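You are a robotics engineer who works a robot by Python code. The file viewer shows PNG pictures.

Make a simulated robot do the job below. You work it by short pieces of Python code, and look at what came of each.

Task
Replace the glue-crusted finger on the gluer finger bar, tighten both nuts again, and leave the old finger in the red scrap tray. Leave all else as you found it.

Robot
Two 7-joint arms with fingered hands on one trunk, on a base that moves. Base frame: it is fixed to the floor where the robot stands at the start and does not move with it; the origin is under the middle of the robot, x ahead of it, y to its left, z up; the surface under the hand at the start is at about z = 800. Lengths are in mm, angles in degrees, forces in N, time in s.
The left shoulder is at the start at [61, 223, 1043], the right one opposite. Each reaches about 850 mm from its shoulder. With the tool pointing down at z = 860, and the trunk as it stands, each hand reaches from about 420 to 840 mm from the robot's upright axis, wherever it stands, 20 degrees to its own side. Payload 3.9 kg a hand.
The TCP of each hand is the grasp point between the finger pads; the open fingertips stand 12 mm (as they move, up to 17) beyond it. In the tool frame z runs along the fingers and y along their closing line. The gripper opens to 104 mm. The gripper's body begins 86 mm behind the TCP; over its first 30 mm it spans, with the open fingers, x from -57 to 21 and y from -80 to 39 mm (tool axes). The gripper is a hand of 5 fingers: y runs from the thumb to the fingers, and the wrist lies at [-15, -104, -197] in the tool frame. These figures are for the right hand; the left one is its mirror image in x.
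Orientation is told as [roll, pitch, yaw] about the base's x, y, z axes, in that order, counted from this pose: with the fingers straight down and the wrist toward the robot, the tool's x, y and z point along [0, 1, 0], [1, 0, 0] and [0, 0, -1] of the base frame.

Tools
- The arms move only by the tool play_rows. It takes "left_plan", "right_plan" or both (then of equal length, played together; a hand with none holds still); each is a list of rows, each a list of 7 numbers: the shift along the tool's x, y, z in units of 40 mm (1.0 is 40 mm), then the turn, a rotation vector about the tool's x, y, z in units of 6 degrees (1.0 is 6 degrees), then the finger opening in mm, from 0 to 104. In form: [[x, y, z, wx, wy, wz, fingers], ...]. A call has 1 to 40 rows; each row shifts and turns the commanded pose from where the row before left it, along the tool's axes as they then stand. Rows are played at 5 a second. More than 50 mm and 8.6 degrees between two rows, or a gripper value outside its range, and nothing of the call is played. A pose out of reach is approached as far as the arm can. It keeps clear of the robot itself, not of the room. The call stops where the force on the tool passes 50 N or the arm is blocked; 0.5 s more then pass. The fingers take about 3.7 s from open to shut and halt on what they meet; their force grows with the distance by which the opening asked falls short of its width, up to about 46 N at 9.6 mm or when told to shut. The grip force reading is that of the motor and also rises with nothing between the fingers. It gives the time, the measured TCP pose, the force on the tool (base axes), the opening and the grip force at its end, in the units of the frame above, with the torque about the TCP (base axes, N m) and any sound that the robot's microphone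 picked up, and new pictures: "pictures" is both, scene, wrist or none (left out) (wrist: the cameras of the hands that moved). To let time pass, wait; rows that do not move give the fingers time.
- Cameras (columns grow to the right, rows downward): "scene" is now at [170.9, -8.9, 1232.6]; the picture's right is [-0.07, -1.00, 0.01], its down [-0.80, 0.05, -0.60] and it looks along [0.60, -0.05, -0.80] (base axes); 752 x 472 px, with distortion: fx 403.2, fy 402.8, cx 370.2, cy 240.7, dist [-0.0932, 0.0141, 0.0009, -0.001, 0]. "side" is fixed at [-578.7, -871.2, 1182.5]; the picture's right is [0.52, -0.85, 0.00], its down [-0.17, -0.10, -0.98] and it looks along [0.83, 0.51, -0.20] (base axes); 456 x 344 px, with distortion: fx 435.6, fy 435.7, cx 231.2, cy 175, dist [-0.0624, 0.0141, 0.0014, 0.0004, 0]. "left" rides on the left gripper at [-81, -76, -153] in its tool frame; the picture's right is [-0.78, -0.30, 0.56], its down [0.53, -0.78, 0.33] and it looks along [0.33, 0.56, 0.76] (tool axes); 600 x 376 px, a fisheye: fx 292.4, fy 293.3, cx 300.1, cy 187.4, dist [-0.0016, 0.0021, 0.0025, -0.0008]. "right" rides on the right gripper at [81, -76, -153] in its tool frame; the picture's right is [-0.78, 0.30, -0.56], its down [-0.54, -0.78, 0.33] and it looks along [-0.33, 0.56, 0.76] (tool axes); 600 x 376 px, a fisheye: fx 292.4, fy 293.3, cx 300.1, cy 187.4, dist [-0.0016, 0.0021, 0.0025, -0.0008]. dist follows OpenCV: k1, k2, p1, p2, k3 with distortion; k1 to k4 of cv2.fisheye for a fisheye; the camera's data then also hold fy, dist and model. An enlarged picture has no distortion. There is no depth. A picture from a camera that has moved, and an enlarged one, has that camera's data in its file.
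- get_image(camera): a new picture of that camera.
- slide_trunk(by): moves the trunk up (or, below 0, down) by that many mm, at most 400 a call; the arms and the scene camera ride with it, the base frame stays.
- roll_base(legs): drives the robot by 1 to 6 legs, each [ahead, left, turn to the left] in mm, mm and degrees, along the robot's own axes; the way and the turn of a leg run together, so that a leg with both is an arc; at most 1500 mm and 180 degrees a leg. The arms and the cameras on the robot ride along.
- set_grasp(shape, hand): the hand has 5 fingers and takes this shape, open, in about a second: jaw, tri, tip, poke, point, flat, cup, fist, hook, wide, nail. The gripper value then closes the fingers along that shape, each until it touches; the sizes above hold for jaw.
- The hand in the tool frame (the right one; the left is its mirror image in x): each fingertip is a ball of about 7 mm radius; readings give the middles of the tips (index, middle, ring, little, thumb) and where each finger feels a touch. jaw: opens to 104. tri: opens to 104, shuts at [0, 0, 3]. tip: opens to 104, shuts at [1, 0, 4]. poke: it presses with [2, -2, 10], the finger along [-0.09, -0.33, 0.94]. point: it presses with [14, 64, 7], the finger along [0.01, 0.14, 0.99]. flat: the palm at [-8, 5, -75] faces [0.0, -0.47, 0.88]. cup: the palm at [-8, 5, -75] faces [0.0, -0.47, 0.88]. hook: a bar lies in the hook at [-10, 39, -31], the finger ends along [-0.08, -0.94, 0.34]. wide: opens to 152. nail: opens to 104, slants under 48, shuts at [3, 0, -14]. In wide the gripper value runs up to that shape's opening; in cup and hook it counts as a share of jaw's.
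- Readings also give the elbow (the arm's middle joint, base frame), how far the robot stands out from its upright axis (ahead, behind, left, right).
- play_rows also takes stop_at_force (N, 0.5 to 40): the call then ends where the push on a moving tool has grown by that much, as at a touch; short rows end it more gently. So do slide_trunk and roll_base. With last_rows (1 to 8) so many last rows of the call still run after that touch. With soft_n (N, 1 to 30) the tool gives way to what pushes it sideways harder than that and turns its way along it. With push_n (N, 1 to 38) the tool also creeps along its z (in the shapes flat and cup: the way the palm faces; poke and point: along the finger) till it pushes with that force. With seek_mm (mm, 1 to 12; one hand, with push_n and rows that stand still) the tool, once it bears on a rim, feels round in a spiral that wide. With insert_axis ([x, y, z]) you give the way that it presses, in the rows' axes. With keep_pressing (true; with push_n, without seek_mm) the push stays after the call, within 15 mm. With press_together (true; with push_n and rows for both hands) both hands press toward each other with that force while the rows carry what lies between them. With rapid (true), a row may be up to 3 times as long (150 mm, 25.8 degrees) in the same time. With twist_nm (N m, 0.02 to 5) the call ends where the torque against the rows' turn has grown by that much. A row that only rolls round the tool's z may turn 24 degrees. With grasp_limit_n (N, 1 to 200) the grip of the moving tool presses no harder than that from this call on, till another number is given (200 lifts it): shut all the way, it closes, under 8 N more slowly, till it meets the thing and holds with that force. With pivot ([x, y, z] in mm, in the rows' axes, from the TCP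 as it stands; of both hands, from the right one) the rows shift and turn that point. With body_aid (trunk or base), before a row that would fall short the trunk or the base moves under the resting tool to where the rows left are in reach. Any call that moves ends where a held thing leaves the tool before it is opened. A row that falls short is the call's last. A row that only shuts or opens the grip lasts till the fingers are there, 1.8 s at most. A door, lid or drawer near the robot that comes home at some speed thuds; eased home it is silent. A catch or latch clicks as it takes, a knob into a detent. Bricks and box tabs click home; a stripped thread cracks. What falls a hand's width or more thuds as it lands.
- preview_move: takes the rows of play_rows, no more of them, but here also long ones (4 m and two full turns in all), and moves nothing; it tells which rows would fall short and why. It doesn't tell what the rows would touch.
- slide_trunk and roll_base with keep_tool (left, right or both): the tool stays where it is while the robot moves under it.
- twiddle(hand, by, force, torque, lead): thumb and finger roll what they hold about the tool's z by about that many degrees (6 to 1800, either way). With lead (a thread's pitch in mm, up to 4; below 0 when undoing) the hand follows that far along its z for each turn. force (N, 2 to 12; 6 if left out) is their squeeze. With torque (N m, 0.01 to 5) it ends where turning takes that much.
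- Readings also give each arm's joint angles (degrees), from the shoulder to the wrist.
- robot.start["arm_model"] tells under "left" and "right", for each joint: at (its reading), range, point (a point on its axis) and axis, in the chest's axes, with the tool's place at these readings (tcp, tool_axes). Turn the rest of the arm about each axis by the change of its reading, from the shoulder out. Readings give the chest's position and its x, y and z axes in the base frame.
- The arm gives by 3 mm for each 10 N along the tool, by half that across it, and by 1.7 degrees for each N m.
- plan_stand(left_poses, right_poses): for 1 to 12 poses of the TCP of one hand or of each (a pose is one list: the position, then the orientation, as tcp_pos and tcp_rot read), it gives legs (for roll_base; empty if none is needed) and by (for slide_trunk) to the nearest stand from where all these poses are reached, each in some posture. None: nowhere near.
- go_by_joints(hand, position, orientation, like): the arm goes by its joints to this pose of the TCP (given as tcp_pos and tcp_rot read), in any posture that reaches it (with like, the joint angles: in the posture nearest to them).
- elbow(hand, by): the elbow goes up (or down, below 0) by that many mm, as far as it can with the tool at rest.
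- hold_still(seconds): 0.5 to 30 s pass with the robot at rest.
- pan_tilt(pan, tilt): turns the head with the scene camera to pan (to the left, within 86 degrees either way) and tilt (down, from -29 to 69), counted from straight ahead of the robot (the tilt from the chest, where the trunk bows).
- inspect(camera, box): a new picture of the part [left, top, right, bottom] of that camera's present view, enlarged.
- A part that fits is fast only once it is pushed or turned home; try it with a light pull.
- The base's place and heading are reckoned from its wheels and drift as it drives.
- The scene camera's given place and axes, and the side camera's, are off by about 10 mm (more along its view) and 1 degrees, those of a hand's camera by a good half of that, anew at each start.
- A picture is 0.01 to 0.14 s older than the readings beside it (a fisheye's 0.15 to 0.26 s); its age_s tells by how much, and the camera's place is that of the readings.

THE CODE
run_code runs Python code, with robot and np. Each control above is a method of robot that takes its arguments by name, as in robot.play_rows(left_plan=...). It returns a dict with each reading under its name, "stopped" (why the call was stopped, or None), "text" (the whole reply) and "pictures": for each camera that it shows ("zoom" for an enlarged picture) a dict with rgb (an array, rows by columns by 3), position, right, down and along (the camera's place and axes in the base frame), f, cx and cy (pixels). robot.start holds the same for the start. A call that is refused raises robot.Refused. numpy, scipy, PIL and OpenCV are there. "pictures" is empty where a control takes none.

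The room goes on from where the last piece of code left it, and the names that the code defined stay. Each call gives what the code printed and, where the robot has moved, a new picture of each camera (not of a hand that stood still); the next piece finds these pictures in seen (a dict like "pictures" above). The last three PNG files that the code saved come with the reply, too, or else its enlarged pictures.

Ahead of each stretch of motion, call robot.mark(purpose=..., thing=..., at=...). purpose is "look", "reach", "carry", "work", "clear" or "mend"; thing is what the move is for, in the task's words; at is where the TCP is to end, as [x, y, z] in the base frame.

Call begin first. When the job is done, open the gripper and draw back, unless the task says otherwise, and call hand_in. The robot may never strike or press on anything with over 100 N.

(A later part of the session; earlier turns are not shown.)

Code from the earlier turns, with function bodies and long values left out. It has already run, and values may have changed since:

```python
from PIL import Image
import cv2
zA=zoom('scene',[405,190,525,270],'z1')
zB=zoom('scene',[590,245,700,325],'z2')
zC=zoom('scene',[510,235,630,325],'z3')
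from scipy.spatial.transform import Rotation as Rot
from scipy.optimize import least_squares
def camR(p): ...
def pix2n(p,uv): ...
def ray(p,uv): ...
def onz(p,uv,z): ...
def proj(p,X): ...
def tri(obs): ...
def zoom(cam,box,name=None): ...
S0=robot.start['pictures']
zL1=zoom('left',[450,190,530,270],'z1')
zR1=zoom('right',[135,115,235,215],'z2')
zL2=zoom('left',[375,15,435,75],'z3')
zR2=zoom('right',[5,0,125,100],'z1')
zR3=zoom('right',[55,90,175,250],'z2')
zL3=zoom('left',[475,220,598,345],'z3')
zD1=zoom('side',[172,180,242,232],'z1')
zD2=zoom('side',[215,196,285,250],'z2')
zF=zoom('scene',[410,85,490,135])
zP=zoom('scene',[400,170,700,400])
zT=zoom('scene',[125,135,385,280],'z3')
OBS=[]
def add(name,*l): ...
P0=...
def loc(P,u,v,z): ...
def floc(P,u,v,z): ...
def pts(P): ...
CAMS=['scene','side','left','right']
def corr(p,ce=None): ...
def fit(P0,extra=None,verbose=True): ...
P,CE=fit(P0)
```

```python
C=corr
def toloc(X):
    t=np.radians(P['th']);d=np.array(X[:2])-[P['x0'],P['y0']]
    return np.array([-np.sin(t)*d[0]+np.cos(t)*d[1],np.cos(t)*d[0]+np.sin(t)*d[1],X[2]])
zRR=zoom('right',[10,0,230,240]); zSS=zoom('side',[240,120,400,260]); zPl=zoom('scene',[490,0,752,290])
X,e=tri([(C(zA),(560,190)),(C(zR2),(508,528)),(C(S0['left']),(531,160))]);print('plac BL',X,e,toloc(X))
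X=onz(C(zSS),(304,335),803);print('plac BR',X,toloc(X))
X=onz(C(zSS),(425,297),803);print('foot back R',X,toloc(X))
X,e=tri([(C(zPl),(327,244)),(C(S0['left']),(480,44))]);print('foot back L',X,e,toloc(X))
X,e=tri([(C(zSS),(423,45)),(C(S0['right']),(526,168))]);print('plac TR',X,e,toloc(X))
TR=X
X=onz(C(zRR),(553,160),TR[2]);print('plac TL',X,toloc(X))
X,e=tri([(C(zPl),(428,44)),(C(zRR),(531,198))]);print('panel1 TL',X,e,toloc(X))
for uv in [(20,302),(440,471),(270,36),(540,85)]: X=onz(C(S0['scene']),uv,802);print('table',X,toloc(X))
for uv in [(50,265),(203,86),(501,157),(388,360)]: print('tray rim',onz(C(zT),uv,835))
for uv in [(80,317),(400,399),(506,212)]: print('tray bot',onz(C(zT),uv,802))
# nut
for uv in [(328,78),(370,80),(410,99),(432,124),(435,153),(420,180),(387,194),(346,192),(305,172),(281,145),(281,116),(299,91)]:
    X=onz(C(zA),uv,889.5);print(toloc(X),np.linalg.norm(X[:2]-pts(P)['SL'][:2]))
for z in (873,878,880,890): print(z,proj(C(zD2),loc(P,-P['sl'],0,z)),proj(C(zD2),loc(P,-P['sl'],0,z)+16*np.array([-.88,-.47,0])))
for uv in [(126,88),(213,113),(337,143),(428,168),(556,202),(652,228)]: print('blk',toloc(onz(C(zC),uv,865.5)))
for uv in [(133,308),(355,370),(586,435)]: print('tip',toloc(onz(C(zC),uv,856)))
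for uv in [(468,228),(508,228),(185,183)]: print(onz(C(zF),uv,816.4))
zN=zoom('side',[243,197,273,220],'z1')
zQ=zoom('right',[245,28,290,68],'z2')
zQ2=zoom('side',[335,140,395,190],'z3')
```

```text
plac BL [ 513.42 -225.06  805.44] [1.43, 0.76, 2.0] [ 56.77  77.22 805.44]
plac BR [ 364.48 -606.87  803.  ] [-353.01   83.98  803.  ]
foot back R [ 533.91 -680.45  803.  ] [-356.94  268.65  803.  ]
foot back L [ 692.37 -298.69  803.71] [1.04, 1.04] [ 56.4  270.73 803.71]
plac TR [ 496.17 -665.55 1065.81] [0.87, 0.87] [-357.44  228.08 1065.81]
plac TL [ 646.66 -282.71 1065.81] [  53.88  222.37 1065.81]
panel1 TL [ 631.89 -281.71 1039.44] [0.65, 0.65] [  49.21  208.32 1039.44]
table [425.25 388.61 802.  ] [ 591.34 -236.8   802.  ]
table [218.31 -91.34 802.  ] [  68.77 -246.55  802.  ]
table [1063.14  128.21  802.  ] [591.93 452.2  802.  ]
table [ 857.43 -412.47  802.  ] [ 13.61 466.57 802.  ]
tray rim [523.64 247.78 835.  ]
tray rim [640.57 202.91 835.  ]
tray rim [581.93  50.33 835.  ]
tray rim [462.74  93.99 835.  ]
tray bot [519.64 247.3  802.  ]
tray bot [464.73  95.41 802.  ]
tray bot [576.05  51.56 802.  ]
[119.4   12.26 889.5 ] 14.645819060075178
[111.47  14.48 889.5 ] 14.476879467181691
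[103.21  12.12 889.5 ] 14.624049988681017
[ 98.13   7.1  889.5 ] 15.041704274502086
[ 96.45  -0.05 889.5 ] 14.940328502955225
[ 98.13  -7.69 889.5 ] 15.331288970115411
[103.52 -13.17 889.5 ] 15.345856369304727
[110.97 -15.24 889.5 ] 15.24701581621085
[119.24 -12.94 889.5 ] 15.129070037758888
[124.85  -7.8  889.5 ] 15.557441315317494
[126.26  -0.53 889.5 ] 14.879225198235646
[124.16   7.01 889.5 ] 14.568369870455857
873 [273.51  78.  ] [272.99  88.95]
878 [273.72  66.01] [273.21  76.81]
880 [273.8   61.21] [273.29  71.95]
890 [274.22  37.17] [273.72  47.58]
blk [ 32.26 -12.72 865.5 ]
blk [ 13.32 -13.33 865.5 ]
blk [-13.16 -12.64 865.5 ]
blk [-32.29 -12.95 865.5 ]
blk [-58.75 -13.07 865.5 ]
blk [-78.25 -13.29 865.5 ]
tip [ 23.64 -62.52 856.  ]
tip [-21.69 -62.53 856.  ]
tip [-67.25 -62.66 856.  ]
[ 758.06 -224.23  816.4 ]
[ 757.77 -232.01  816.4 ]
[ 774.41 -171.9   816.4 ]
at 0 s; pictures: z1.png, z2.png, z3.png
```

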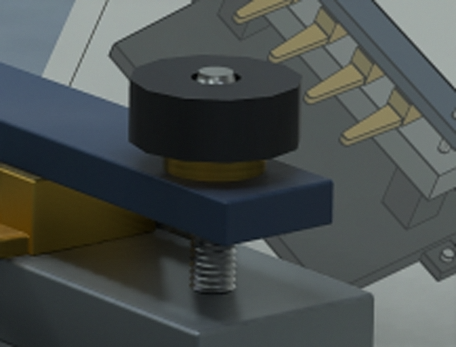

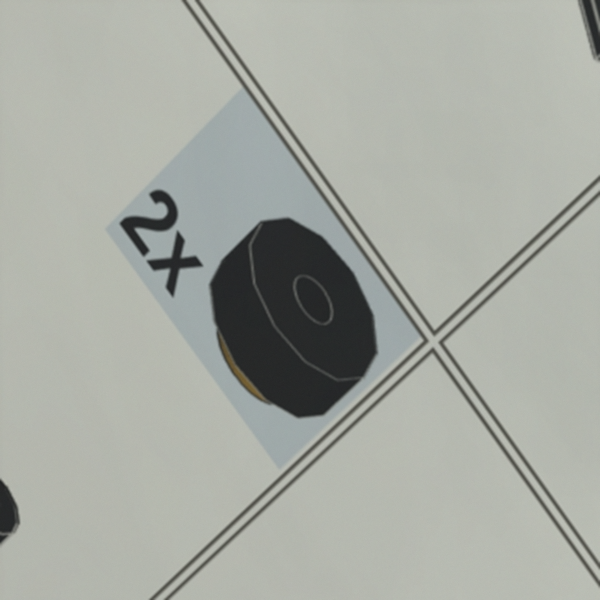

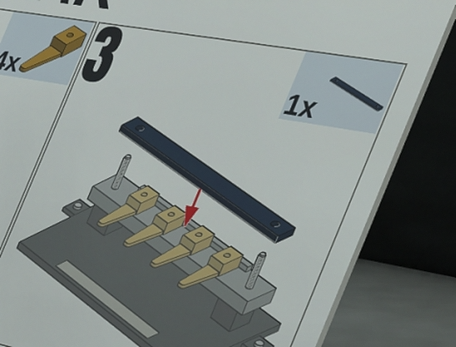

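```python
import time
from scipy.spatial.transform import Slerp
R0=np.array([[0,1,0],[1,0,0],[0,0,-1.]]).T
def RM(rpy): return Rot.from_euler('xyz',rpy,degrees=True).as_matrix()@R0
def RPY(R): return Rot.from_matrix(R@R0.T).as_euler('xyz',degrees=True)
ST=dict(robot.start)
def upd(r):
    for k,v in r.items():
        if k!='pictures': ST[k]=v
    return r
def pose(h): return np.array(ST[h+'_tcp_pos'],float),RM(ST[h+'_tcp_rot'])
def tips(h,r=None):
    r=r or ST
    return np.array(r[h+'_tcp_pos'])+np.array(r[h+'_fingertips'])@RM(r[h+'_tcp_rot']).T
def path(h,wps,g0=None,n=None,step=35,astep=7.5,blend=25,start=None,ease=True):
    """wps: list of (pos, rpy, grip). A smooth path with rounded corners, as rows."""
    p,R=start or pose(h)
    g0=ST[h+'_grip_width'] if g0 is None else g0
    Ps=[p]+[np.array(w[0],float) for w in wps];Rs=[R]+[RM(w[1]) for w in wps];Gs=[g0]+[w[2] for w in wps]
    L=[0]
    for i in range(len(wps)):
        a=np.degrees(Rot.from_matrix(Rs[i].T@Rs[i+1]).magnitude())
        L.append(L[-1]+max(np.linalg.norm(Ps[i+1]-Ps[i]),a/astep*step,1e-3))
    L=np.array(L);sl=Slerp(L,Rot.from_matrix(Rs));Ps=np.array(Ps)
    if n is None: n=int(np.ceil(L[-1]/step))+(2 if ease else 0)
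    w=np.ones(n)
    if ease and n>=4: w[0]=.45;w[1]=.85;w[-1]=.25;w[-2]=.6
    s=np.minimum(np.cumsum(w)/w.sum()*L[-1],L[-1])
    f=lambda t:np.array([np.interp(t,L,Ps[:,k]) for k in range(3)]).T
    rows=[];pc,Rc=p.copy(),R.copy()
    for t in s:
        b=min(blend,t,L[-1]-t)
        pn=f(np.linspace(t-b,t+b,21)).mean(0);Rn=sl(t).as_matrix()
        rows.append([*(Rc.T@(pn-pc)/40),*(np.degrees(Rot.from_matrix(Rc.T@Rn).as_rotvec())/6),float(np.clip(np.interp(t,L,Gs),0,104))])
        pc,Rc=pn,Rn
    return [[float(x) for x in r] for r in rows]
def show(h,r=None):
    r=r or ST
    print(h,'t',r['time_s'],'pos',r[h+'_tcp_pos'],'rot',r[h+'_tcp_rot'],'F',r[h+'_wrist_force'],'T',r[h+'_torque'],'w',r[h+'_grip_width'],'gf',r[h+'_grip_force'],'stop',r.get('stopped'))
    print('  tips',r[h+'_fingertips'],'q',r[h+'_joint angles'],'elb',r[h+'_elbow'],{k:v for k,v in r.items() if 'touch' in k or 'sound' in k})
def play(h,rows,**kw):
    r=upd(robot.play_rows(**{h+'_plan':rows},**kw));show(h,r);return r
def prev(h,wps):
    p,R=pose(h);rows=[]
    for w in wps:
        pn,Rn=np.array(w[0],float),RM(w[1])
        rows.append([float(x) for x in [*(R.T@(pn-p)/40),*(np.degrees(Rot.from_matrix(R.T@Rn).as_rotvec())/6),50]]);p,R=pn,Rn
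    r=robot.preview_move(**{h+'_plan':rows});print(r['text']);return r
SL,SR=pts(P)['SL'],pts(P)['SR']
pin=loc(P,-22.7,0,865)
r=prev('right',[(SR+[0,0,40],[0,0,20]),(SR,[0,0,20]),(loc(P,-190,-40,900),[0,0,20]),(loc(P,-190,-40,818),[0,0,20]),(loc(P,-190,-40,930),[0,0,20]),(pin+[0,0,60],[0,0,67.7]),(pin,[0,0,67.7]),(pin+[0,0,80],[0,0,67.7]),((600,-150,950),[0,0,0]),((758,-228,880),[0,0,-31.3]),((758,-228,816),[0,0,-31.3])])
print(r.keys())
r=prev('left',[(SL+[0,0,40],[0,0,-45]),(SL,[0,0,-45]),(loc(P,190,-40,900),[0,0,-45]),(loc(P,190,-40,818),[0,0,-45]),(loc(P,190,-40,930),[0,0,-45]),(loc(P,0,0,930),[0,0,-22.3]),(loc(P,0,0,875),[0,0,-22.3]),(loc(P,0,0,940),[0,0,-22.3]),((480,350,940),[0,0,-22.3])])
```

```text
every row is in reach
right fingertips at the last pose, as now bent (base frame): [[809.0, -251.0, 814.0], [801.0, -266.0, 813.0], [793.0, -281.0, 817.0], [783.0, -293.0, 836.0], [706.0, -196.0, 815.0]]
dict_keys(['stopped', 'text', 'every row is in reach', 'right fingertips at the last pose, as now bent (base frame)', 'pictures'])
every row is in reach
left fingertips at the last pose, as now bent (base frame): [[530.0, 323.0, 938.0], [538.0, 339.0, 937.0], [545.0, 354.0, 941.0], [548.0, 369.0, 960.0], [424.0, 373.0, 939.0]]
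at 0 s; pictures: scene, side
```

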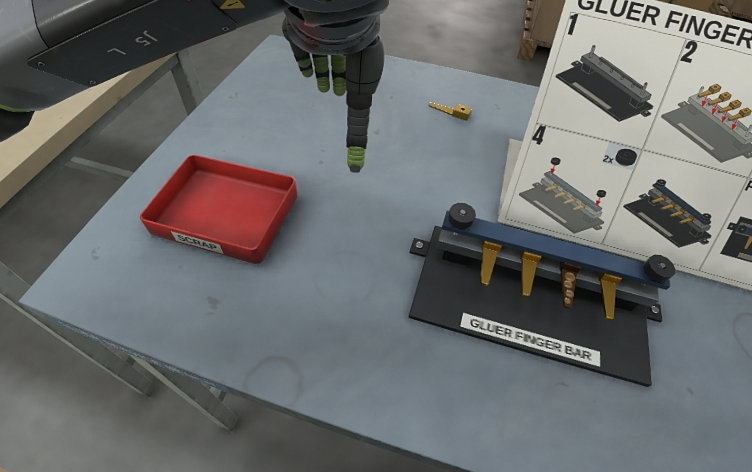

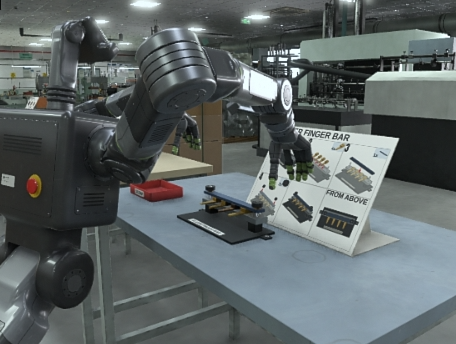

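```python
YR,YL=30,-60
robot.mark(purpose='reach',thing='both nuts',at=[float(SR[0]),float(SR[1]),890.])
r=upd(robot.set_grasp(shape='tip',hand='right'));show('right')
r=upd(robot.set_grasp(shape='tip',hand='left'));show('left')
n=12
rr=path('right',[(SR+[0,0,55],[0,0,YR],56),(SR+[0,0,30],[0,0,YR],50)],n=n)
ll=path('left',[(SL+[0,0,55],[0,0,YL],56),(SL+[0,0,30],[0,0,YL],50)],n=n)
r=upd(robot.play_rows(left_plan=ll,right_plan=rr));print(r['text'])
```

```text
right t 0.9 pos [315.8, -451.9, 966.8] rot [0.1, 0.1, -0.1] F [-0.3, -0.5, 0.0] T [0.01, -0.02, 0.02] w 103.5 gf 0.0 stop None
  tips [[0.0, 58.4, 3.1], [-8.8, -3.3, -42.4], [-25.3, -8.2, -50.7], [-35.7, -9.7, -56.1], [0.7, -58.5, 1.9]] q [56.9, 134.8, -44.3, 128.6, 116.9, -43.9, 4.8] elb [-89.6, -464.8, 1205.1] {}
left t 1.8 pos [503.6, -21.5, 984.8] rot [0.0, 0.1, 0.1] F [0.0, -0.3, -1.1] T [0.02, 0.04, 0.02] w 103.4 gf 0.1 stop None
  tips [[-0.1, 57.8, 3.1], [9.7, -3.0, -42.7], [25.0, -6.7, -51.3], [36.6, -10.1, -56.2], [-0.2, -59.1, 1.9]] q [106.9, 13.6, -71.7, 101.4, -117.7, 104.7, -100.7] elb [380.2, 282.8, 1086.7] {}
time_s: 5.5
left_tcp_pos: [461.3, -144.0, 921.8]
left_tcp_rot: [0.1, 0.1, -59.9]
left_wrist_force: [-1.1, 0.8, -0.7]
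left_torque: [0.02, -0.04, -0.02]
left_grip_width: 50.0
left_grip_force: 0.0
left_shape: tip
left_fingertips: [[0.7, 32.0, 4.5], [8.1, -4.1, -47.7], [24.7, -6.7, -55.3], [36.2, -8.9, -61.8], [0.0, -33.5, 3.2]]
left_joint angles: [97.7, 7.1, -73.6, 95.2, -107.9, 73.2, -152.2]
left_elbow: [386.6, 246.2, 1034.3]
right_tcp_pos: [377.2, -350.2, 921.7]
right_tcp_rot: [0.1, -0.1, 29.8]
right_wrist_force: [-0.6, 0.0, -0.9]
right_torque: [0.04, -0.01, 0.01]
right_grip_width: 49.6
right_grip_force: 0.0
right_shape: tip
right_fingertips: [[-0.3, 31.8, 4.0], [-8.6, -3.5, -47.3], [-25.6, -6.6, -55.5], [-36.4, -8.5, -61.9], [-0.3, -33.4, 3.2]]
right_joint angles: [43.8, 110.9, -28.5, 128.4, 110.3, -47.8, -4.1]
right_elbow: [14.9, -532.9, 1143.2]
left joints allow a turn about the tool's z of: [10.0, -110.0]
right joints allow a turn about the tool's z of: [160.0, -180.0]
trunk travel left (down, up): [-168.0, 223.0]
robot x, y, heading: [0.3, -2.2, -0.1]
stands out: [526.0, 426.0, 302.0, 610.0]
chest position: [21.5, -2.0, 1049.6]
chest axes: [[0.9842, 0.0004, -0.1769], [0.0, 1.0, 0.002], [0.1769, -0.002, 0.9842]]
head pan, tilt: [-4.1, 42.8]
at 5 s; pictures: scene, right, left, side
```

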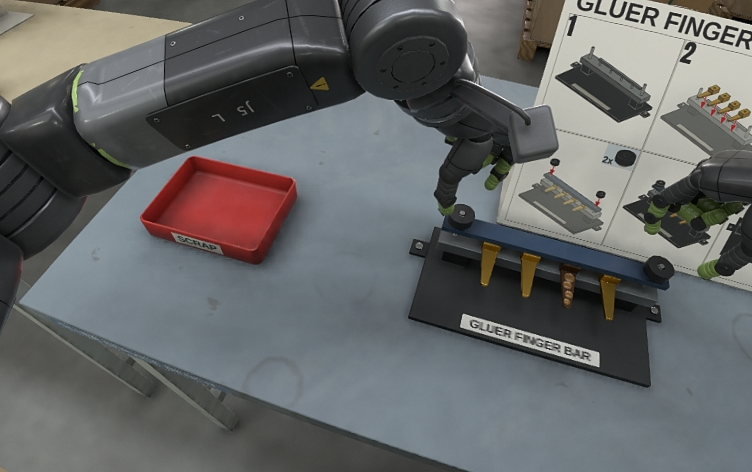

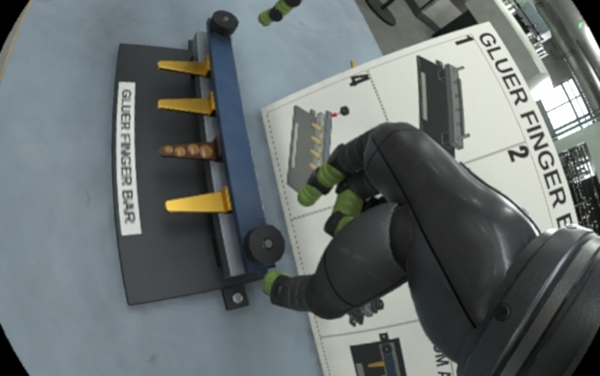

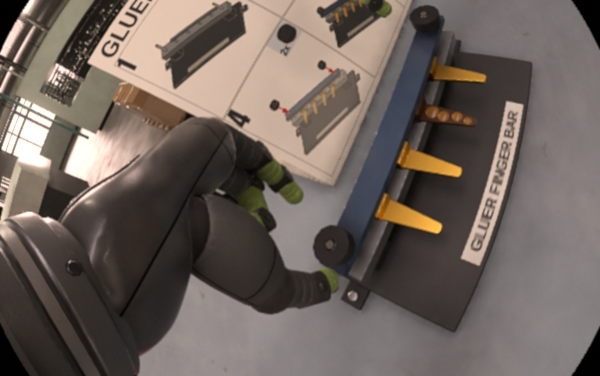

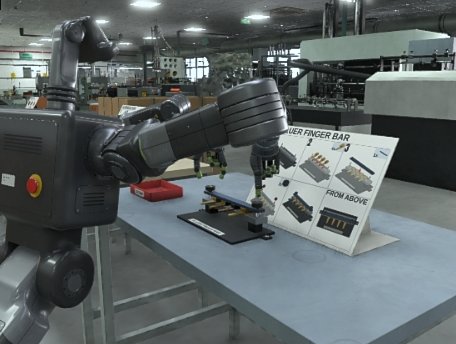

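```python
S1={k:dict(v,cam=k) for k,v in seen.items()}
R1=dict(ST)
def overlay(p,name,points=None,hands=('left','right'),balls=True):
    im=p['rgb'].copy();q=C(p)
    for k,X in (points or {}).items():
        uv=proj(q,X)
        if np.all(np.abs(uv)<3000): cv2.drawMarker(im,tuple(int(round(a)) for a in uv),(255,0,0),cv2.MARKER_CROSS,7,1)
    for h in hands:
        for i in (0,4):
            X=tips(h)[i];d=X-q['position'];d/=np.linalg.norm(d)
            if d@q['along']<0.2: continue
            a=np.cross(d,[0,0,1.]);a/=np.linalg.norm(a);b=np.cross(d,a)
            for t in np.linspace(0,2*np.pi,24,endpoint=False):
                uv=proj(q,X+7*(a*np.cos(t)+b*np.sin(t)))
                if np.all(np.abs(uv)<3000): cv2.circle(im,tuple(int(round(x)) for x in uv),1,(255,0,255),-1)
            uv=proj(q,X)
            if 0<uv[0]<im.shape[1] and 0<uv[1]<im.shape[0]: print(name,h,i,uv)
    Image.fromarray(im).save(name+'.png')
def listpts(p,D=None):
    q=C(p);h,w=p['rgb'].shape[:2]
    print(p['cam'],p['f'],{k:tuple(int(round(a)) for a in proj(q,X)) for k,X in (D or pts(P)).items() if 0<proj(q,X)[0]<w and 0<proj(q,X)[1]<h})
aR=zoom('right',[210,175,345,315]);overlay(aR,'z1');listpts(aR)
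aL=zoom('left',[260,175,395,315]);overlay(aL,'z2');listpts(aL)
aD=zoom('side',[195,160,295,225]);overlay(aD,'z3');listpts(aD)
```

```text
z1 right 0 [414.82 103.41]
z1 right 4 [284.27 464.28]
right 1142.0 {'SR': (281, 292), 'BR': (146, 527), 'PBR': (281, 425), 'CFR': (201, 416), 'CBR': (309, 387), 'CFRb': (184, 420), 'GFR': (125, 432), 'GBR': (297, 385)}
z2 left 0 [159.1   94.55]
z2 left 4 [289.55 443.87]
left 1138.1 {'SL': (295, 269), 'BL': (394, 489), 'PBL': (289, 362), 'CFL': (349, 399), 'CBL': (255, 343), 'CFLb': (367, 402), 'GFL': (424, 422), 'GBL': (273, 335)}
z3 left 0 [115.54 102.84]
z3 left 4 [15.21 99.69]
z3 right 0 [281.12 155.23]
z3 right 4 [283.04 181.36]
side 1983.1 {'SL': (69, 143), 'BL': (38, 248), 'PBL': (97, 244), 'CFL': (40, 165), 'CBL': (70, 161), 'CFLb': (40, 176), 'GFL': (33, 199), 'GBL': (83, 190), 'SR': (284, 215), 'CFR': (287, 255), 'CBR': (319, 249), 'CFRb': (286, 268), 'GFR': (277, 294), 'GBR': (331, 283), 'FH': (380, 178), 'F1': (381, 173), 'F2': (401, 181), 'F3': (379, 184), 'F4': (360, 176), 'F3b': (378, 201), 'F4b': (359, 193)}
at 5 s; pictures: z1.png, z2.png, z3.png
```

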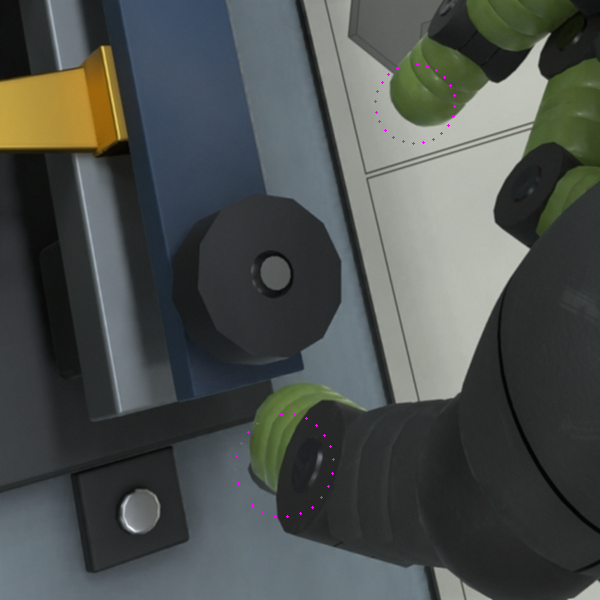

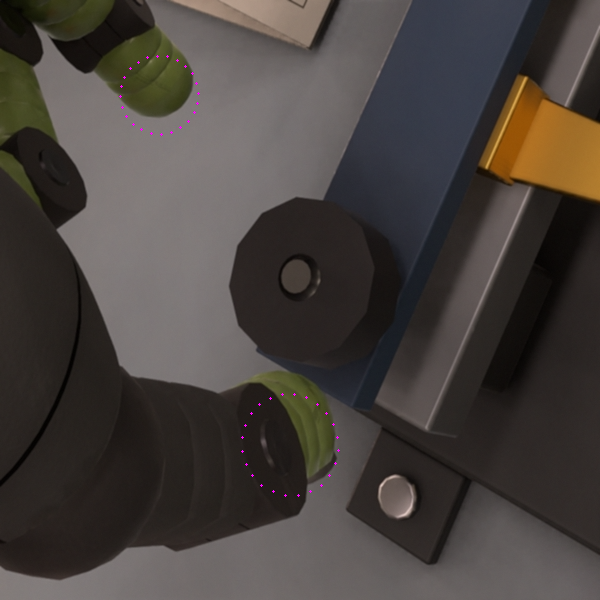

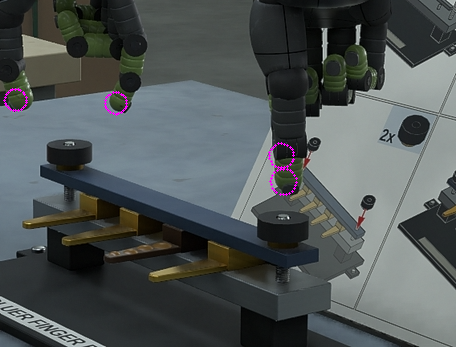

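```python
aR2=zoom('right',[185,0,295,70]);overlay(aR2,'z1');listpts(aR2)
aL2=zoom('left',[400,0,480,70]);overlay(aL2,'z2');listpts(aL2)
aS=zoom('scene',[625,195,740,295]);overlay(aS,'z3');listpts(aS)
```

```text
z1 left 0 [440.39 250.68]
right 1275.4 {'SL': (256, 247), 'BL': (122, 382), 'PBL': (276, 463), 'CFL': (159, 228), 'CBL': (267, 266), 'CFLb': (149, 257), 'GFL': (104, 302), 'GBL': (275, 354)}
left 1269.4 {'SR': (168, 229), 'BR': (299, 389), 'PBR': (105, 454), 'CFR': (289, 216), 'CBR': (157, 240), 'CFRb': (294, 251), 'GFR': (335, 310), 'GBR': (127, 338)}
z3 right 0 [207.04 173.22]
z3 right 4 [487.09 371.81]
scene 1742.6 {'SR': (260, 330), 'PBR': (160, 402), 'CFR': (300, 428), 'CBR': (286, 350), 'CFRb': (280, 444), 'GBR': (225, 364)}
at 5 s; pictures: z1.png, z2.png, z3.png
```

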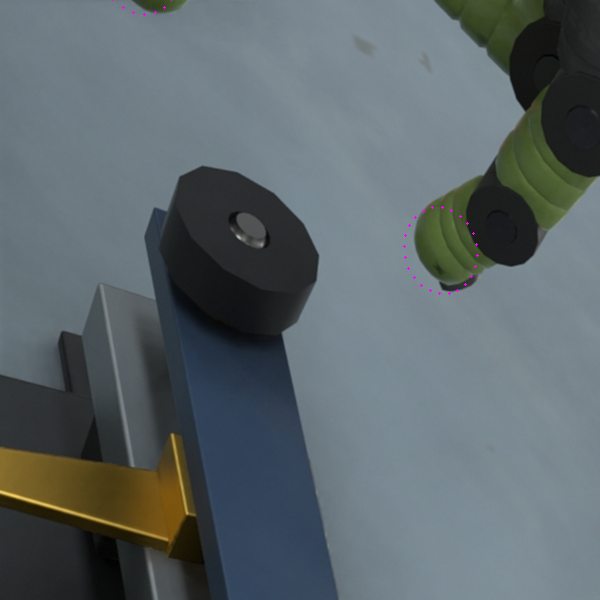

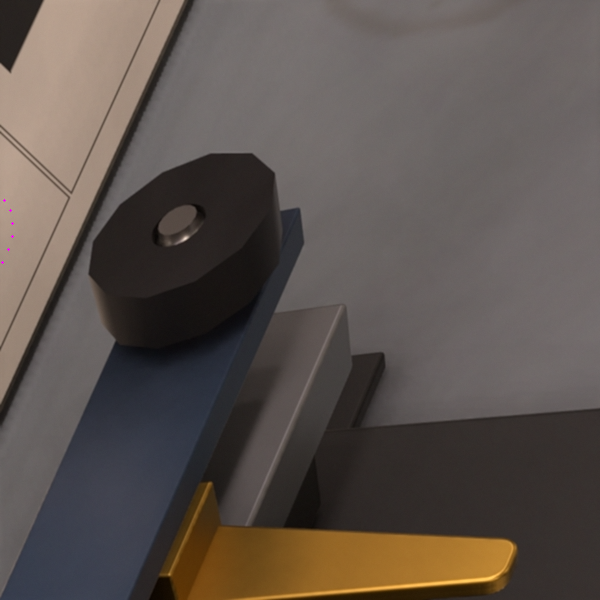

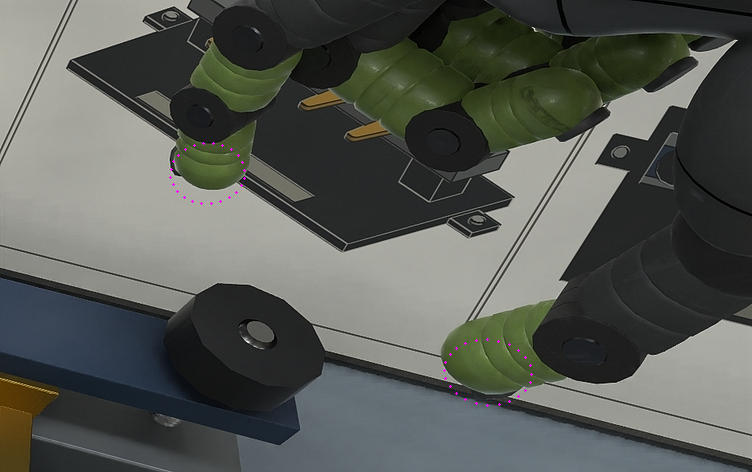

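```python
aR3=zoom('right',[105,215,175,315]);overlay(aR3,'z1');listpts(aR3)
aL3=zoom('left',[435,240,505,340]);overlay(aL3,'z2');listpts(aL3)
aS2=zoom('scene',[410,160,530,260]);overlay(aS2,'z3');listpts(aS2)
```

```text
right 1311.5 {'PFR': (241, 526), 'LBR': (370, 121), 'LFR': (245, 139)}
left 1167.8 {'PFL': (183, 456), 'LBL': (169, 84), 'LFL': (280, 129)}
z3 left 0 [454.75 121.76]
z3 left 4 [246.68 234.94]
scene 1864.5 {'SL': (336, 251), 'BL': (133, 404), 'PBL': (207, 314), 'CFL': (241, 313), 'CBL': (260, 245), 'CFLb': (236, 331), 'GFL': (223, 384), 'GBL': (253, 272)}
at 5 s; pictures: z1.png, z2.png, z3.png
```

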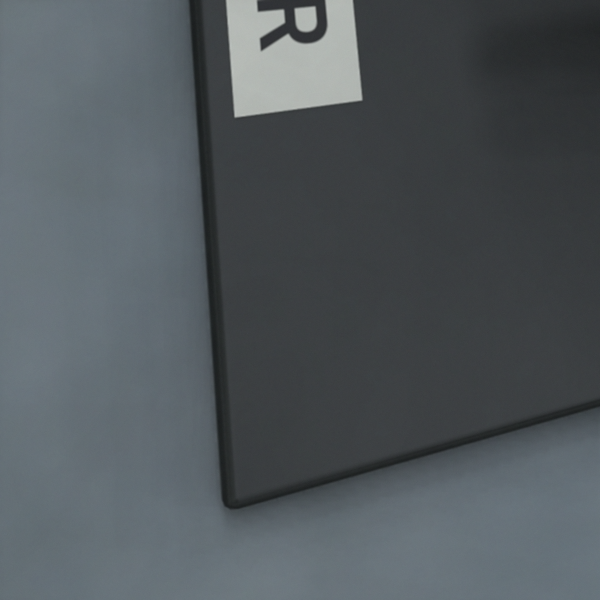

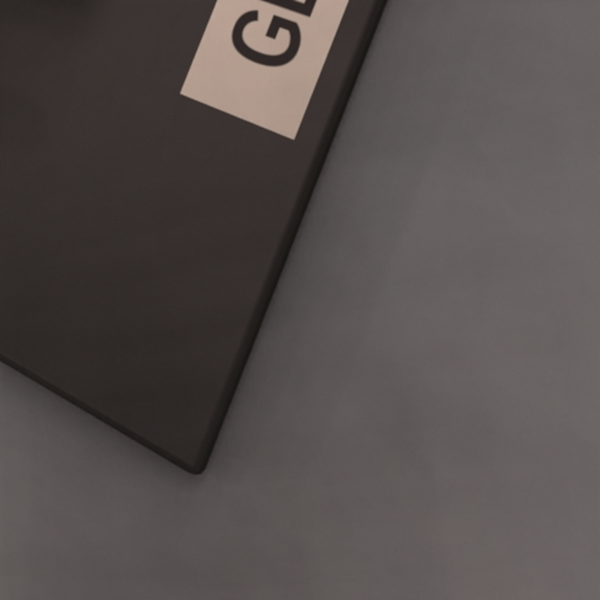

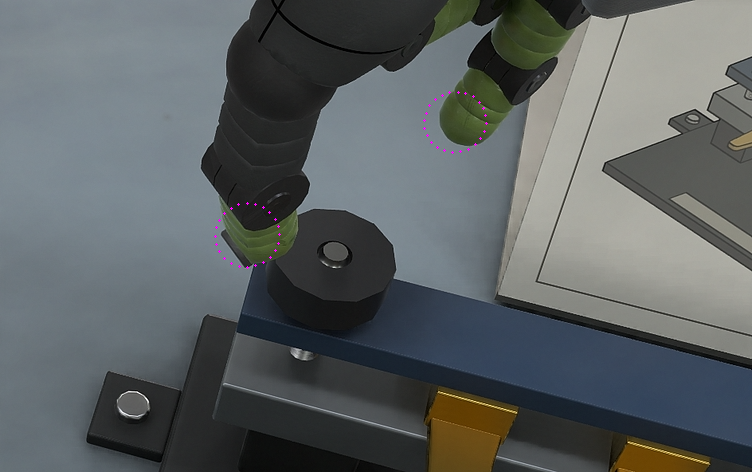

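```python
add('SR',(aR,(275,273)),(aL2,(178,220)),(aS,(259,332)),(aD,(284,215)))
add('SL',(aL,(295,275)),(aR2,(251,226)),(aS2,(336,252)),(aD,(69,143)))
add('BR',(aR,(141,511)));add('BL',(aL,(396,497)),(aS2,(132,404)))
add('CFR',(aR,(194,397)),(aL2,(300,208)));add('CBR',(aR,(303,368)));add('CFRb',(aR,(178,401)),(aL2,(304,243)))
add('GFR',(aR,(119,414)),(aL2,(344,304)))
add('CFL',(aL,(355,406)),(aR2,(156,207)));add('CBL',(aL,(257,350)));add('CFLb',(aL,(372,409)),(aR2,(145,236)))
add('GFL',(aL,(429,430)),(aR2,(101,284)))
add('PFR',(aR3,(233,503)));add('LBR',(aR3,(362,100)));add('LFR',(aR3,(235,117)))
add('PFL',(aL3,(198,469)));add('LBL',(aL3,(180,94)));add('LFL',(aL3,(294,139)))
TIPOBS=[(aR,(424,92),tips('right')[0]),(aL,(158,83),tips('left')[0]),(aS,(213,157),tips('right')[0]),(aS2,(466,120),tips('left')[0]),(aR2,(447,242),tips('left')[0]),(aD,(119,101),tips('left')[0]),
        (aS,(480,360),tips('right')[4]),(aD,(287,180),tips('right')[4]),(aD,(19,98),tips('left')[4])]
def extra(P,ce):
    r=[]
    for p,uv,X in TIPOBS:
        o,d=ray(corr(p,ce),uv);r+=list(np.cross(X-o,d)/1.0)
    return r
P,CE=fit(P,extra)
print(np.array(extra(P,CE)).reshape(-1,3))
SL,SR=pts(P)['SL'],pts(P)['SR'];print(SL,SR)
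print(onz(C(aR),(275,273),P['sz']),onz(C(aL),(295,275),P['sz']))
```

```text
cost 110.81508488533933 371
{'x0': (np.float64(417.1), np.float64(0.2)), 'y0': (np.float64(-248.1), np.float64(0.2)), 'th': (np.float64(-23.2), np.float64(0.0)), 'sl': (np.float64(112.4), np.float64(0.1)), 'sz': (np.float64(890.1), np.float64(0.4)), 'bl': (np.float64(152.4), np.float64(0.2)), 'bz': (np.float64(808.8), np.float64(0.6)), 'bv': (np.float64(0.1), np.float64(0.3)), 'pl': (np.float64(139.3), np.float64(0.2)), 'pf': (np.float64(-100.9), np.float64(0.2)), 'pb': (np.float64(39.2), np.float64(0.3)), 'pz': (np.float64(808.1), np.float64(0.6)), 'll': (np.float64(80.2), np.float64(0.1)), 'lb': (np.float64(-79.0), np.float64(0.2)), 'lf': (np.float64(-97.0), np.float64(0.2)), 'cl': (np.float64(130.1), np.float64(0.1)), 'cw': (np.float64(11.7), np.float64(0.1)), 'cz': (np.float64(872.7), np.float64(0.5)), 'czb': (np.float64(865.3), np.float64(0.5)), 'gl': (np.float64(129.9), np.float64(0.1)), 'gf': (np.float64(-17.6), np.float64(0.1)), 'gb': (np.float64(21.6), np.float64(0.2)), 'gz': (np.float64(850.8), np.float64(0.5)), 'fx': (np.float64(755.6), np.float64(1.3)), 'fy': (np.float64(-233.0), np.float64(0.7)), 'fth': (np.float64(-32.4), np.float64(0.5)), 'fz': (np.float64(815.7), np.float64(1.1)), 'fa': (np.float64(13.5), np.float64(0.3)), 'fb': (np.float64(13.9), np.float64(0.3)), 'fw': (np.float64(9.9), np.float64(0.2)), 'tz': (np.float64(802.0), np.float64(1.1))}
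{'scene': array([-7.08, -5.49,  6.9 , -0.58,  1.78,  0.53]), 'side': array([-13.2 ,   2.28,  -4.6 ,   0.07,   0.07,  -0.12]), 'left': array([-1.77,  6.94,  3.26,  1.08, -0.18,  1.59]), 'right': array([ 2.34,  5.19,  1.89, -0.72,  0.16,  0.01])}
[]
[[-2.24  2.12 -2.07]
 [-2.22  0.52 -1.93]
 [-2.59  0.03 -1.88]
 [-1.9   0.72 -2.19]
 [-1.48  0.31 -1.66]
 [ 0.12 -0.59 -1.07]
 [ 0.03  1.57 -1.82]
 [-0.15  0.67  0.73]
 [ 0.29 -0.77 -1.04]]
[ 461.38 -144.81  890.06] [ 372.8  -351.36  890.06]
[ 373.03 -351.27  890.06] [ 461.93 -144.86  890.06]
at 5 s; pictures: none, as the robot has not moved
```

```python
Rr,Rl=pose('right')[1],pose('left')[1]
TIPR=[(Rr,1),(Rl,1),(Rr,1),(Rl,1),(Rl,1),(Rl,1),(Rr,-1),(Rr,-1),(Rl,-1)]
P['tdy']=0;P['tdz']=0
def extra(P,ce):
    r=[]
    for (p,uv,X),(R,s) in zip(TIPOBS,TIPR):
        o,d=ray(corr(p,ce),uv);r+=list(np.cross(X+R@[0,s*P['tdy'],P['tdz']]-o,d)/0.8)
    return r
P,CE=fit(P,extra)
print(np.array(extra(P,CE)).reshape(-1,3))
SL,SR=pts(P)['SL'],pts(P)['SR'];print(SL,SR)
print(onz(C(aR),(275,273),P['sz']),onz(C(aL),(295,275),P['sz']))
print(tri([(C(p),uv) for p,uv,X in [TIPOBS[i] for i in (1,3,4,5)]]),tips('left')[0])
print(tri([(C(p),uv) for p,uv,X in [TIPOBS[i] for i in (0,2)]]),tips('right')[0])
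print(tri([(C(p),uv) for p,uv,X in [TIPOBS[i] for i in (6,7)]]),tips('right')[4])
```

```text
cost 124.20194534730743 371
{'x0': (np.float64(417.2), np.float64(0.2)), 'y0': (np.float64(-247.9), np.float64(0.2)), 'th': (np.float64(-23.2), np.float64(0.0)), 'sl': (np.float64(112.3), np.float64(0.1)), 'sz': (np.float64(891.7), np.float64(2.2)), 'bl': (np.float64(152.4), np.float64(0.2)), 'bz': (np.float64(810.4), np.float64(2.2)), 'bv': (np.float64(0.1), np.float64(0.3)), 'pl': (np.float64(139.3), np.float64(0.2)), 'pf': (np.float64(-100.9), np.float64(0.2)), 'pb': (np.float64(39.2), np.float64(0.3)), 'pz': (np.float64(809.6), np.float64(2.2)), 'll': (np.float64(80.2), np.float64(0.1)), 'lb': (np.float64(-79.0), np.float64(0.2)), 'lf': (np.float64(-97.0), np.float64(0.2)), 'cl': (np.float64(130.1), np.float64(0.1)), 'cw': (np.float64(11.7), np.float64(0.1)), 'cz': (np.float64(874.4), np.float64(2.2)), 'czb': (np.float64(867.0), np.float64(2.2)), 'gl': (np.float64(129.9), np.float64(0.1)), 'gf': (np.float64(-17.5), np.float64(0.1)), 'gb': (np.float64(21.6), np.float64(0.2)), 'gz': (np.float64(852.4), np.float64(2.2)), 'fx': (np.float64(756.1), np.float64(1.3)), 'fy': (np.float64(-232.7), np.float64(0.7)), 'fth': (np.float64(-32.3), np.float64(0.5)), 'fz': (np.float64(817.1), np.float64(2.3)), 'fa': (np.float64(13.5), np.float64(0.3)), 'fb': (np.float64(13.9), np.float64(0.3)), 'fw': (np.float64(9.9), np.float64(0.2)), 'tz': (np.float64(803.5), np.float64(2.3)), 'tdy': (np.float64(0.3), np.float64(0.3)), 'tdz': (np.float64(-1.7), np.float64(2.2))}
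{'scene': array([-7.09, -6.33,  5.71, -0.57,  1.76,  0.48]), 'side': array([-12.35,   0.95,  -4.84,   0.09,   0.02,  -0.17]), 'left': array([-2.52,  6.66,  2.01,  1.08, -0.25,  1.54]), 'right': array([ 3.36,  4.34,  0.75, -0.71,  0.14, -0.04])}
[('CFRb', 'right', 2.7)]
[[-2.7   2.66 -2.5 ]
 [-2.22  0.78 -2.04]
 [-3.16  0.07 -2.35]
 [-1.87  1.01 -2.32]
 [-1.44  0.44 -1.47]
 [ 0.28 -0.67 -0.65]
 [ 0.33  1.51 -1.59]
 [-0.1   0.71  0.96]
 [ 0.3  -0.92 -1.43]]
[ 461.42 -144.58  891.7 ] [ 373.07 -351.17  891.7 ]
[ 373.33 -351.04  891.7 ] [ 461.96 -144.61  891.7 ]
(array([ 476.64, -173.71,  919.58]), [0.11, 0.29, 0.63, 0.57]) [ 477.96 -171.32  917.25]
(array([ 403.62, -337.45,  919.71]), [1.08, 1.08]) [ 404.95 -334.65  917.75]
(array([ 346.31, -367.2 ,  919.86]), [0.09, 0.09]) [ 348.37 -367.05  918.44]
at 5 s; pictures: none, as the robot has not moved
```

```python
TR_=np.array([SR[0]+1.4,SR[1]+1.6,887.8]);TL_=np.array([SL[0]+1.4,SL[1]+1.8,887.8])
robot.mark(purpose='reach',thing='both nuts',at=TR_.tolist())
rr=path('right',[(TR_,[0,0,YR],42)],n=5);ll=path('left',[(TL_,[0,0,YL],42)],n=5)
r=upd(robot.play_rows(left_plan=ll,right_plan=rr,stop_at_force=6));show('right');show('left')
bR=zoom('right',[230,165,350,295]);overlay(bR,'z1');listpts(bR)
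bL=zoom('left',[250,165,370,295]);overlay(bL,'z2');listpts(bL)
bD=zoom('side',[195,165,280,220]);overlay(bD,'z3',hands=());listpts(bD)
```

```text
right t 7.3 pos [374.5, -348.5, 887.9] rot [0.3, 0.1, 30.3] F [-0.2, -0.8, -0.6] T [-0.02, 0.0, 0.01] w 43.5 gf 0.1 stop None
  tips [[0.2, 28.3, 3.5], [-9.3, -3.5, -46.6], [-25.1, -6.9, -56.1], [-36.4, -7.6, -61.1], [0.2, -28.4, 2.6]] q [41.7, 111.4, -33.7, 130.3, 106.7, -41.3, -4.6] elb [15.0, -532.4, 1144.1] {}
left t 7.3 pos [462.6, -142.1, 888.1] rot [0.0, 0.1, -59.9] F [0.2, 0.1, -1.0] T [0.0, 0.03, 0.01] w 41.9 gf 0.1 stop None
  tips [[0.2, 26.6, 4.2], [8.1, -4.1, -47.7], [24.8, -6.5, -56.5], [35.8, -7.8, -62.2], [0.2, -29.1, 2.7]] q [94.0, 7.9, -75.1, 96.3, -111.5, 71.4, -152.3] elb [383.3, 249.3, 1009.7] {}
z1 right 0 [364.45 142.3 ]
z1 right 4 [247.6  475.32]
right 1275.4 {'SR': (341, 306), 'PBR': (304, 489), 'CFR': (237, 462), 'CBR': (366, 430), 'CFRb': (213, 467), 'GFR': (136, 483), 'GBR': (339, 434)}
z2 left 0 [235.13 183.6 ]
z2 left 4 [357.83 518.59]
left 1275.4 {'SL': (271, 300), 'BL': (423, 590), 'PBL': (301, 432), 'CFL': (344, 470), 'CBL': (231, 400), 'CFLb': (370, 476), 'GFL': (447, 502), 'GBL': (265, 394)}
side 2334.1 {'SL': (82, 137), 'BL': (46, 261), 'PBL': (115, 257), 'CFL': (48, 164), 'CBL': (83, 158), 'CFLb': (48, 176), 'GFL': (40, 203), 'GBL': (98, 193), 'SR': (334, 222), 'CFR': (337, 269), 'CBR': (375, 262), 'CFRb': (337, 285), 'GFR': (326, 316), 'GBR': (390, 302), 'FH': (450, 179), 'F1': (452, 173), 'F3': (449, 186), 'F4': (426, 176), 'F3b': (448, 206), 'F4b': (426, 197)}
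at 7 s; pictures: scene, right, left, side, z1.png, z2.png, z3.png
```

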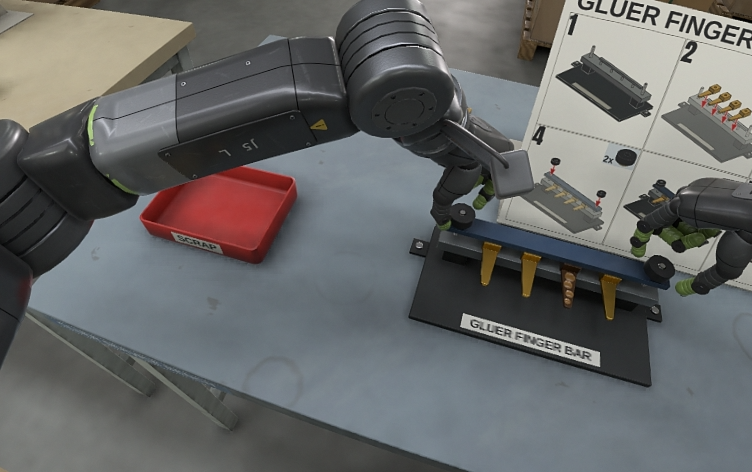

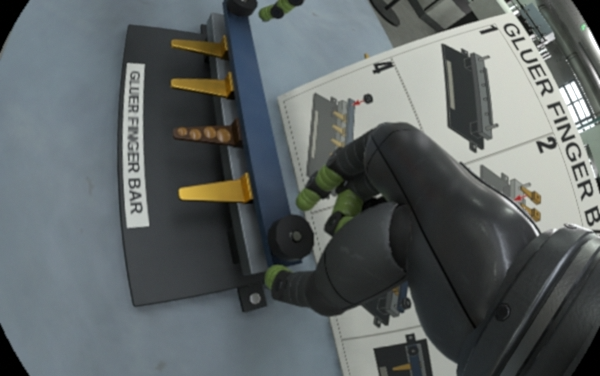

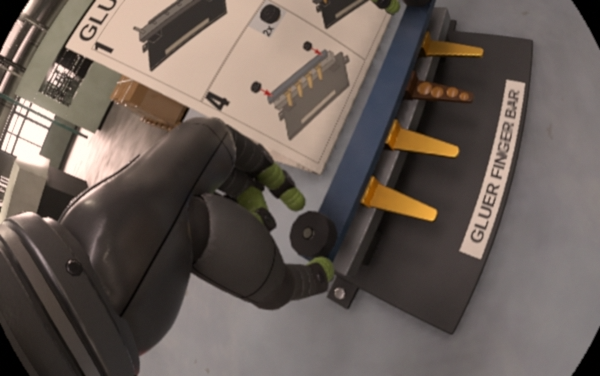

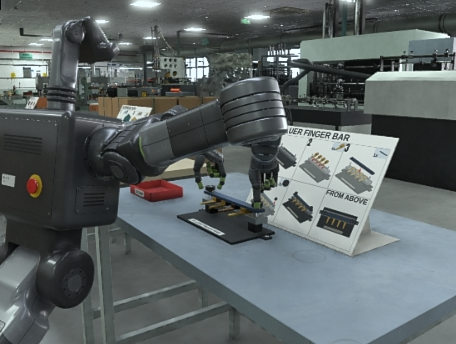

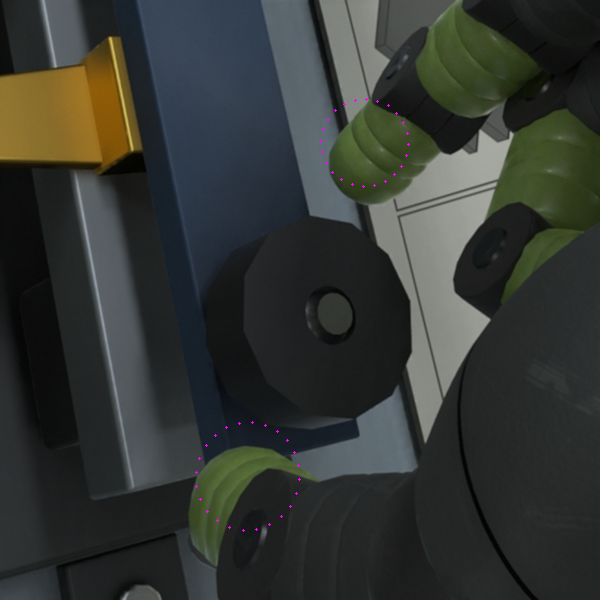

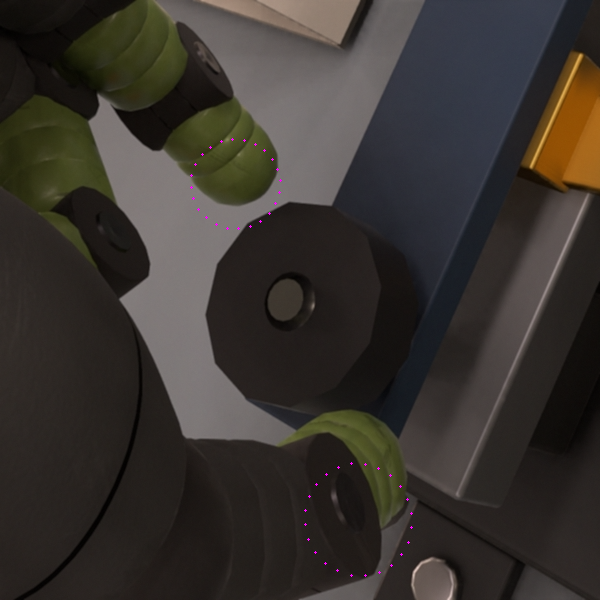

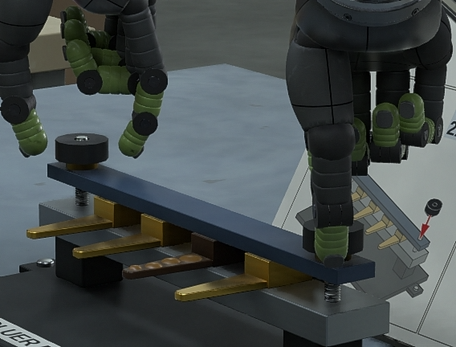

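```python
def rel(h,d,g,n=1,w=(0,0,0)):
    R=pose(h)[1]
    return [[float(x) for x in [*(R.T@np.array(d,float)/40/n),*(np.array(w,float)/6/n),g]] for _ in range(n)]
r=upd(robot.play_rows(left_plan=rel('left',[-1.5,-1.4,0],30)+rel('left',[0,0,0],24,2),right_plan=rel('right',[-.2,-1.5,0],30)+rel('right',[0,0,0],24,2),grasp_limit_n=8));print(r['text'])
bR=zoom('right',[230,165,350,295],'z1');listpts(bR)
bL=zoom('left',[250,165,370,295],'z2');listpts(bL)
bD=zoom('side',[195,165,280,220],'z3')
```

```text
time_s: 9.0
left_tcp_pos: [460.2, -144.1, 888.1]
left_tcp_rot: [0.0, 0.1, -59.9]
left_wrist_force: [-0.5, 0.6, 0.2]
left_mean force: [-0.63, 1.18, -0.07]
left_torque: [-0.03, 0.01, 0.03]
left_grip_width: 27.7
left_grip_force: 6.8
left_shape: tip
left_fingertips: [[-0.4, 18.8, 3.0], [7.9, -3.7, -55.1], [23.7, -6.9, -62.7], [35.3, -8.0, -67.8], [0.2, -20.3, 3.9]]
left_touch: [[-2.2, 14.5, 2.4], -, -, -, [0.9, -14.3, 3.0]]
left_joint angles: [94.0, 7.7, -75.2, 96.5, -111.7, 71.5, -151.9]
left_elbow: [385.2, 247.6, 1011.3]
right_tcp_pos: [375.1, -351.5, 888.4]
right_tcp_rot: [0.3, 0.0, 30.4]
right_wrist_force: [2.1, 1.5, 0.2]
right_mean force: [1.64, 1.26, 0.06]
right_torque: [0.01, 0.03, 0.01]
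right_grip_width: 28.3
right_grip_force: 5.6
right_shape: tip
right_fingertips: [[0.0, 19.8, 3.7], [-8.7, -2.5, -54.3], [-25.1, -6.3, -61.6], [-35.7, -6.8, -66.7], [-0.1, -21.1, 3.3]]
right_touch: [[-1.0, 14.6, 3.4], -, -, -, [1.3, -13.8, 2.4]]
right_joint angles: [41.9, 111.3, -33.9, 129.9, 107.1, -41.4, -5.2]
right_elbow: [19.2, -532.5, 1143.8]
left joints allow a turn about the tool's z of: [10.0, -110.0]
right joints allow a turn about the tool's z of: [160.0, -190.0]
trunk travel left (down, up): [-168.0, 223.0]
robot x, y, heading: [0.3, -2.2, -0.1]
stands out: [526.0, 426.0, 305.0, 609.0]
chest position: [21.6, -1.4, 1049.7]
chest axes: [[0.984, 0.0004, -0.1783], [-0.0001, 1.0, 0.0017], [0.1783, -0.0017, 0.984]]
head pan, tilt: [-4.1, 42.8]
right 1275.4 {'SR': (328, 308), 'PBR': (294, 491), 'CFR': (224, 464), 'CBR': (353, 433), 'CFRb': (200, 469), 'GFR': (123, 485), 'GBR': (327, 436)}
left 1275.4 {'SL': (265, 300), 'BL': (418, 588), 'PBL': (297, 431), 'CFL': (339, 468), 'CBL': (226, 399), 'CFLb': (364, 474), 'GFL': (441, 500), 'GBL': (261, 393)}
at 9 s; pictures: scene, right, left, side, z1.png, z2.png, z3.png
```

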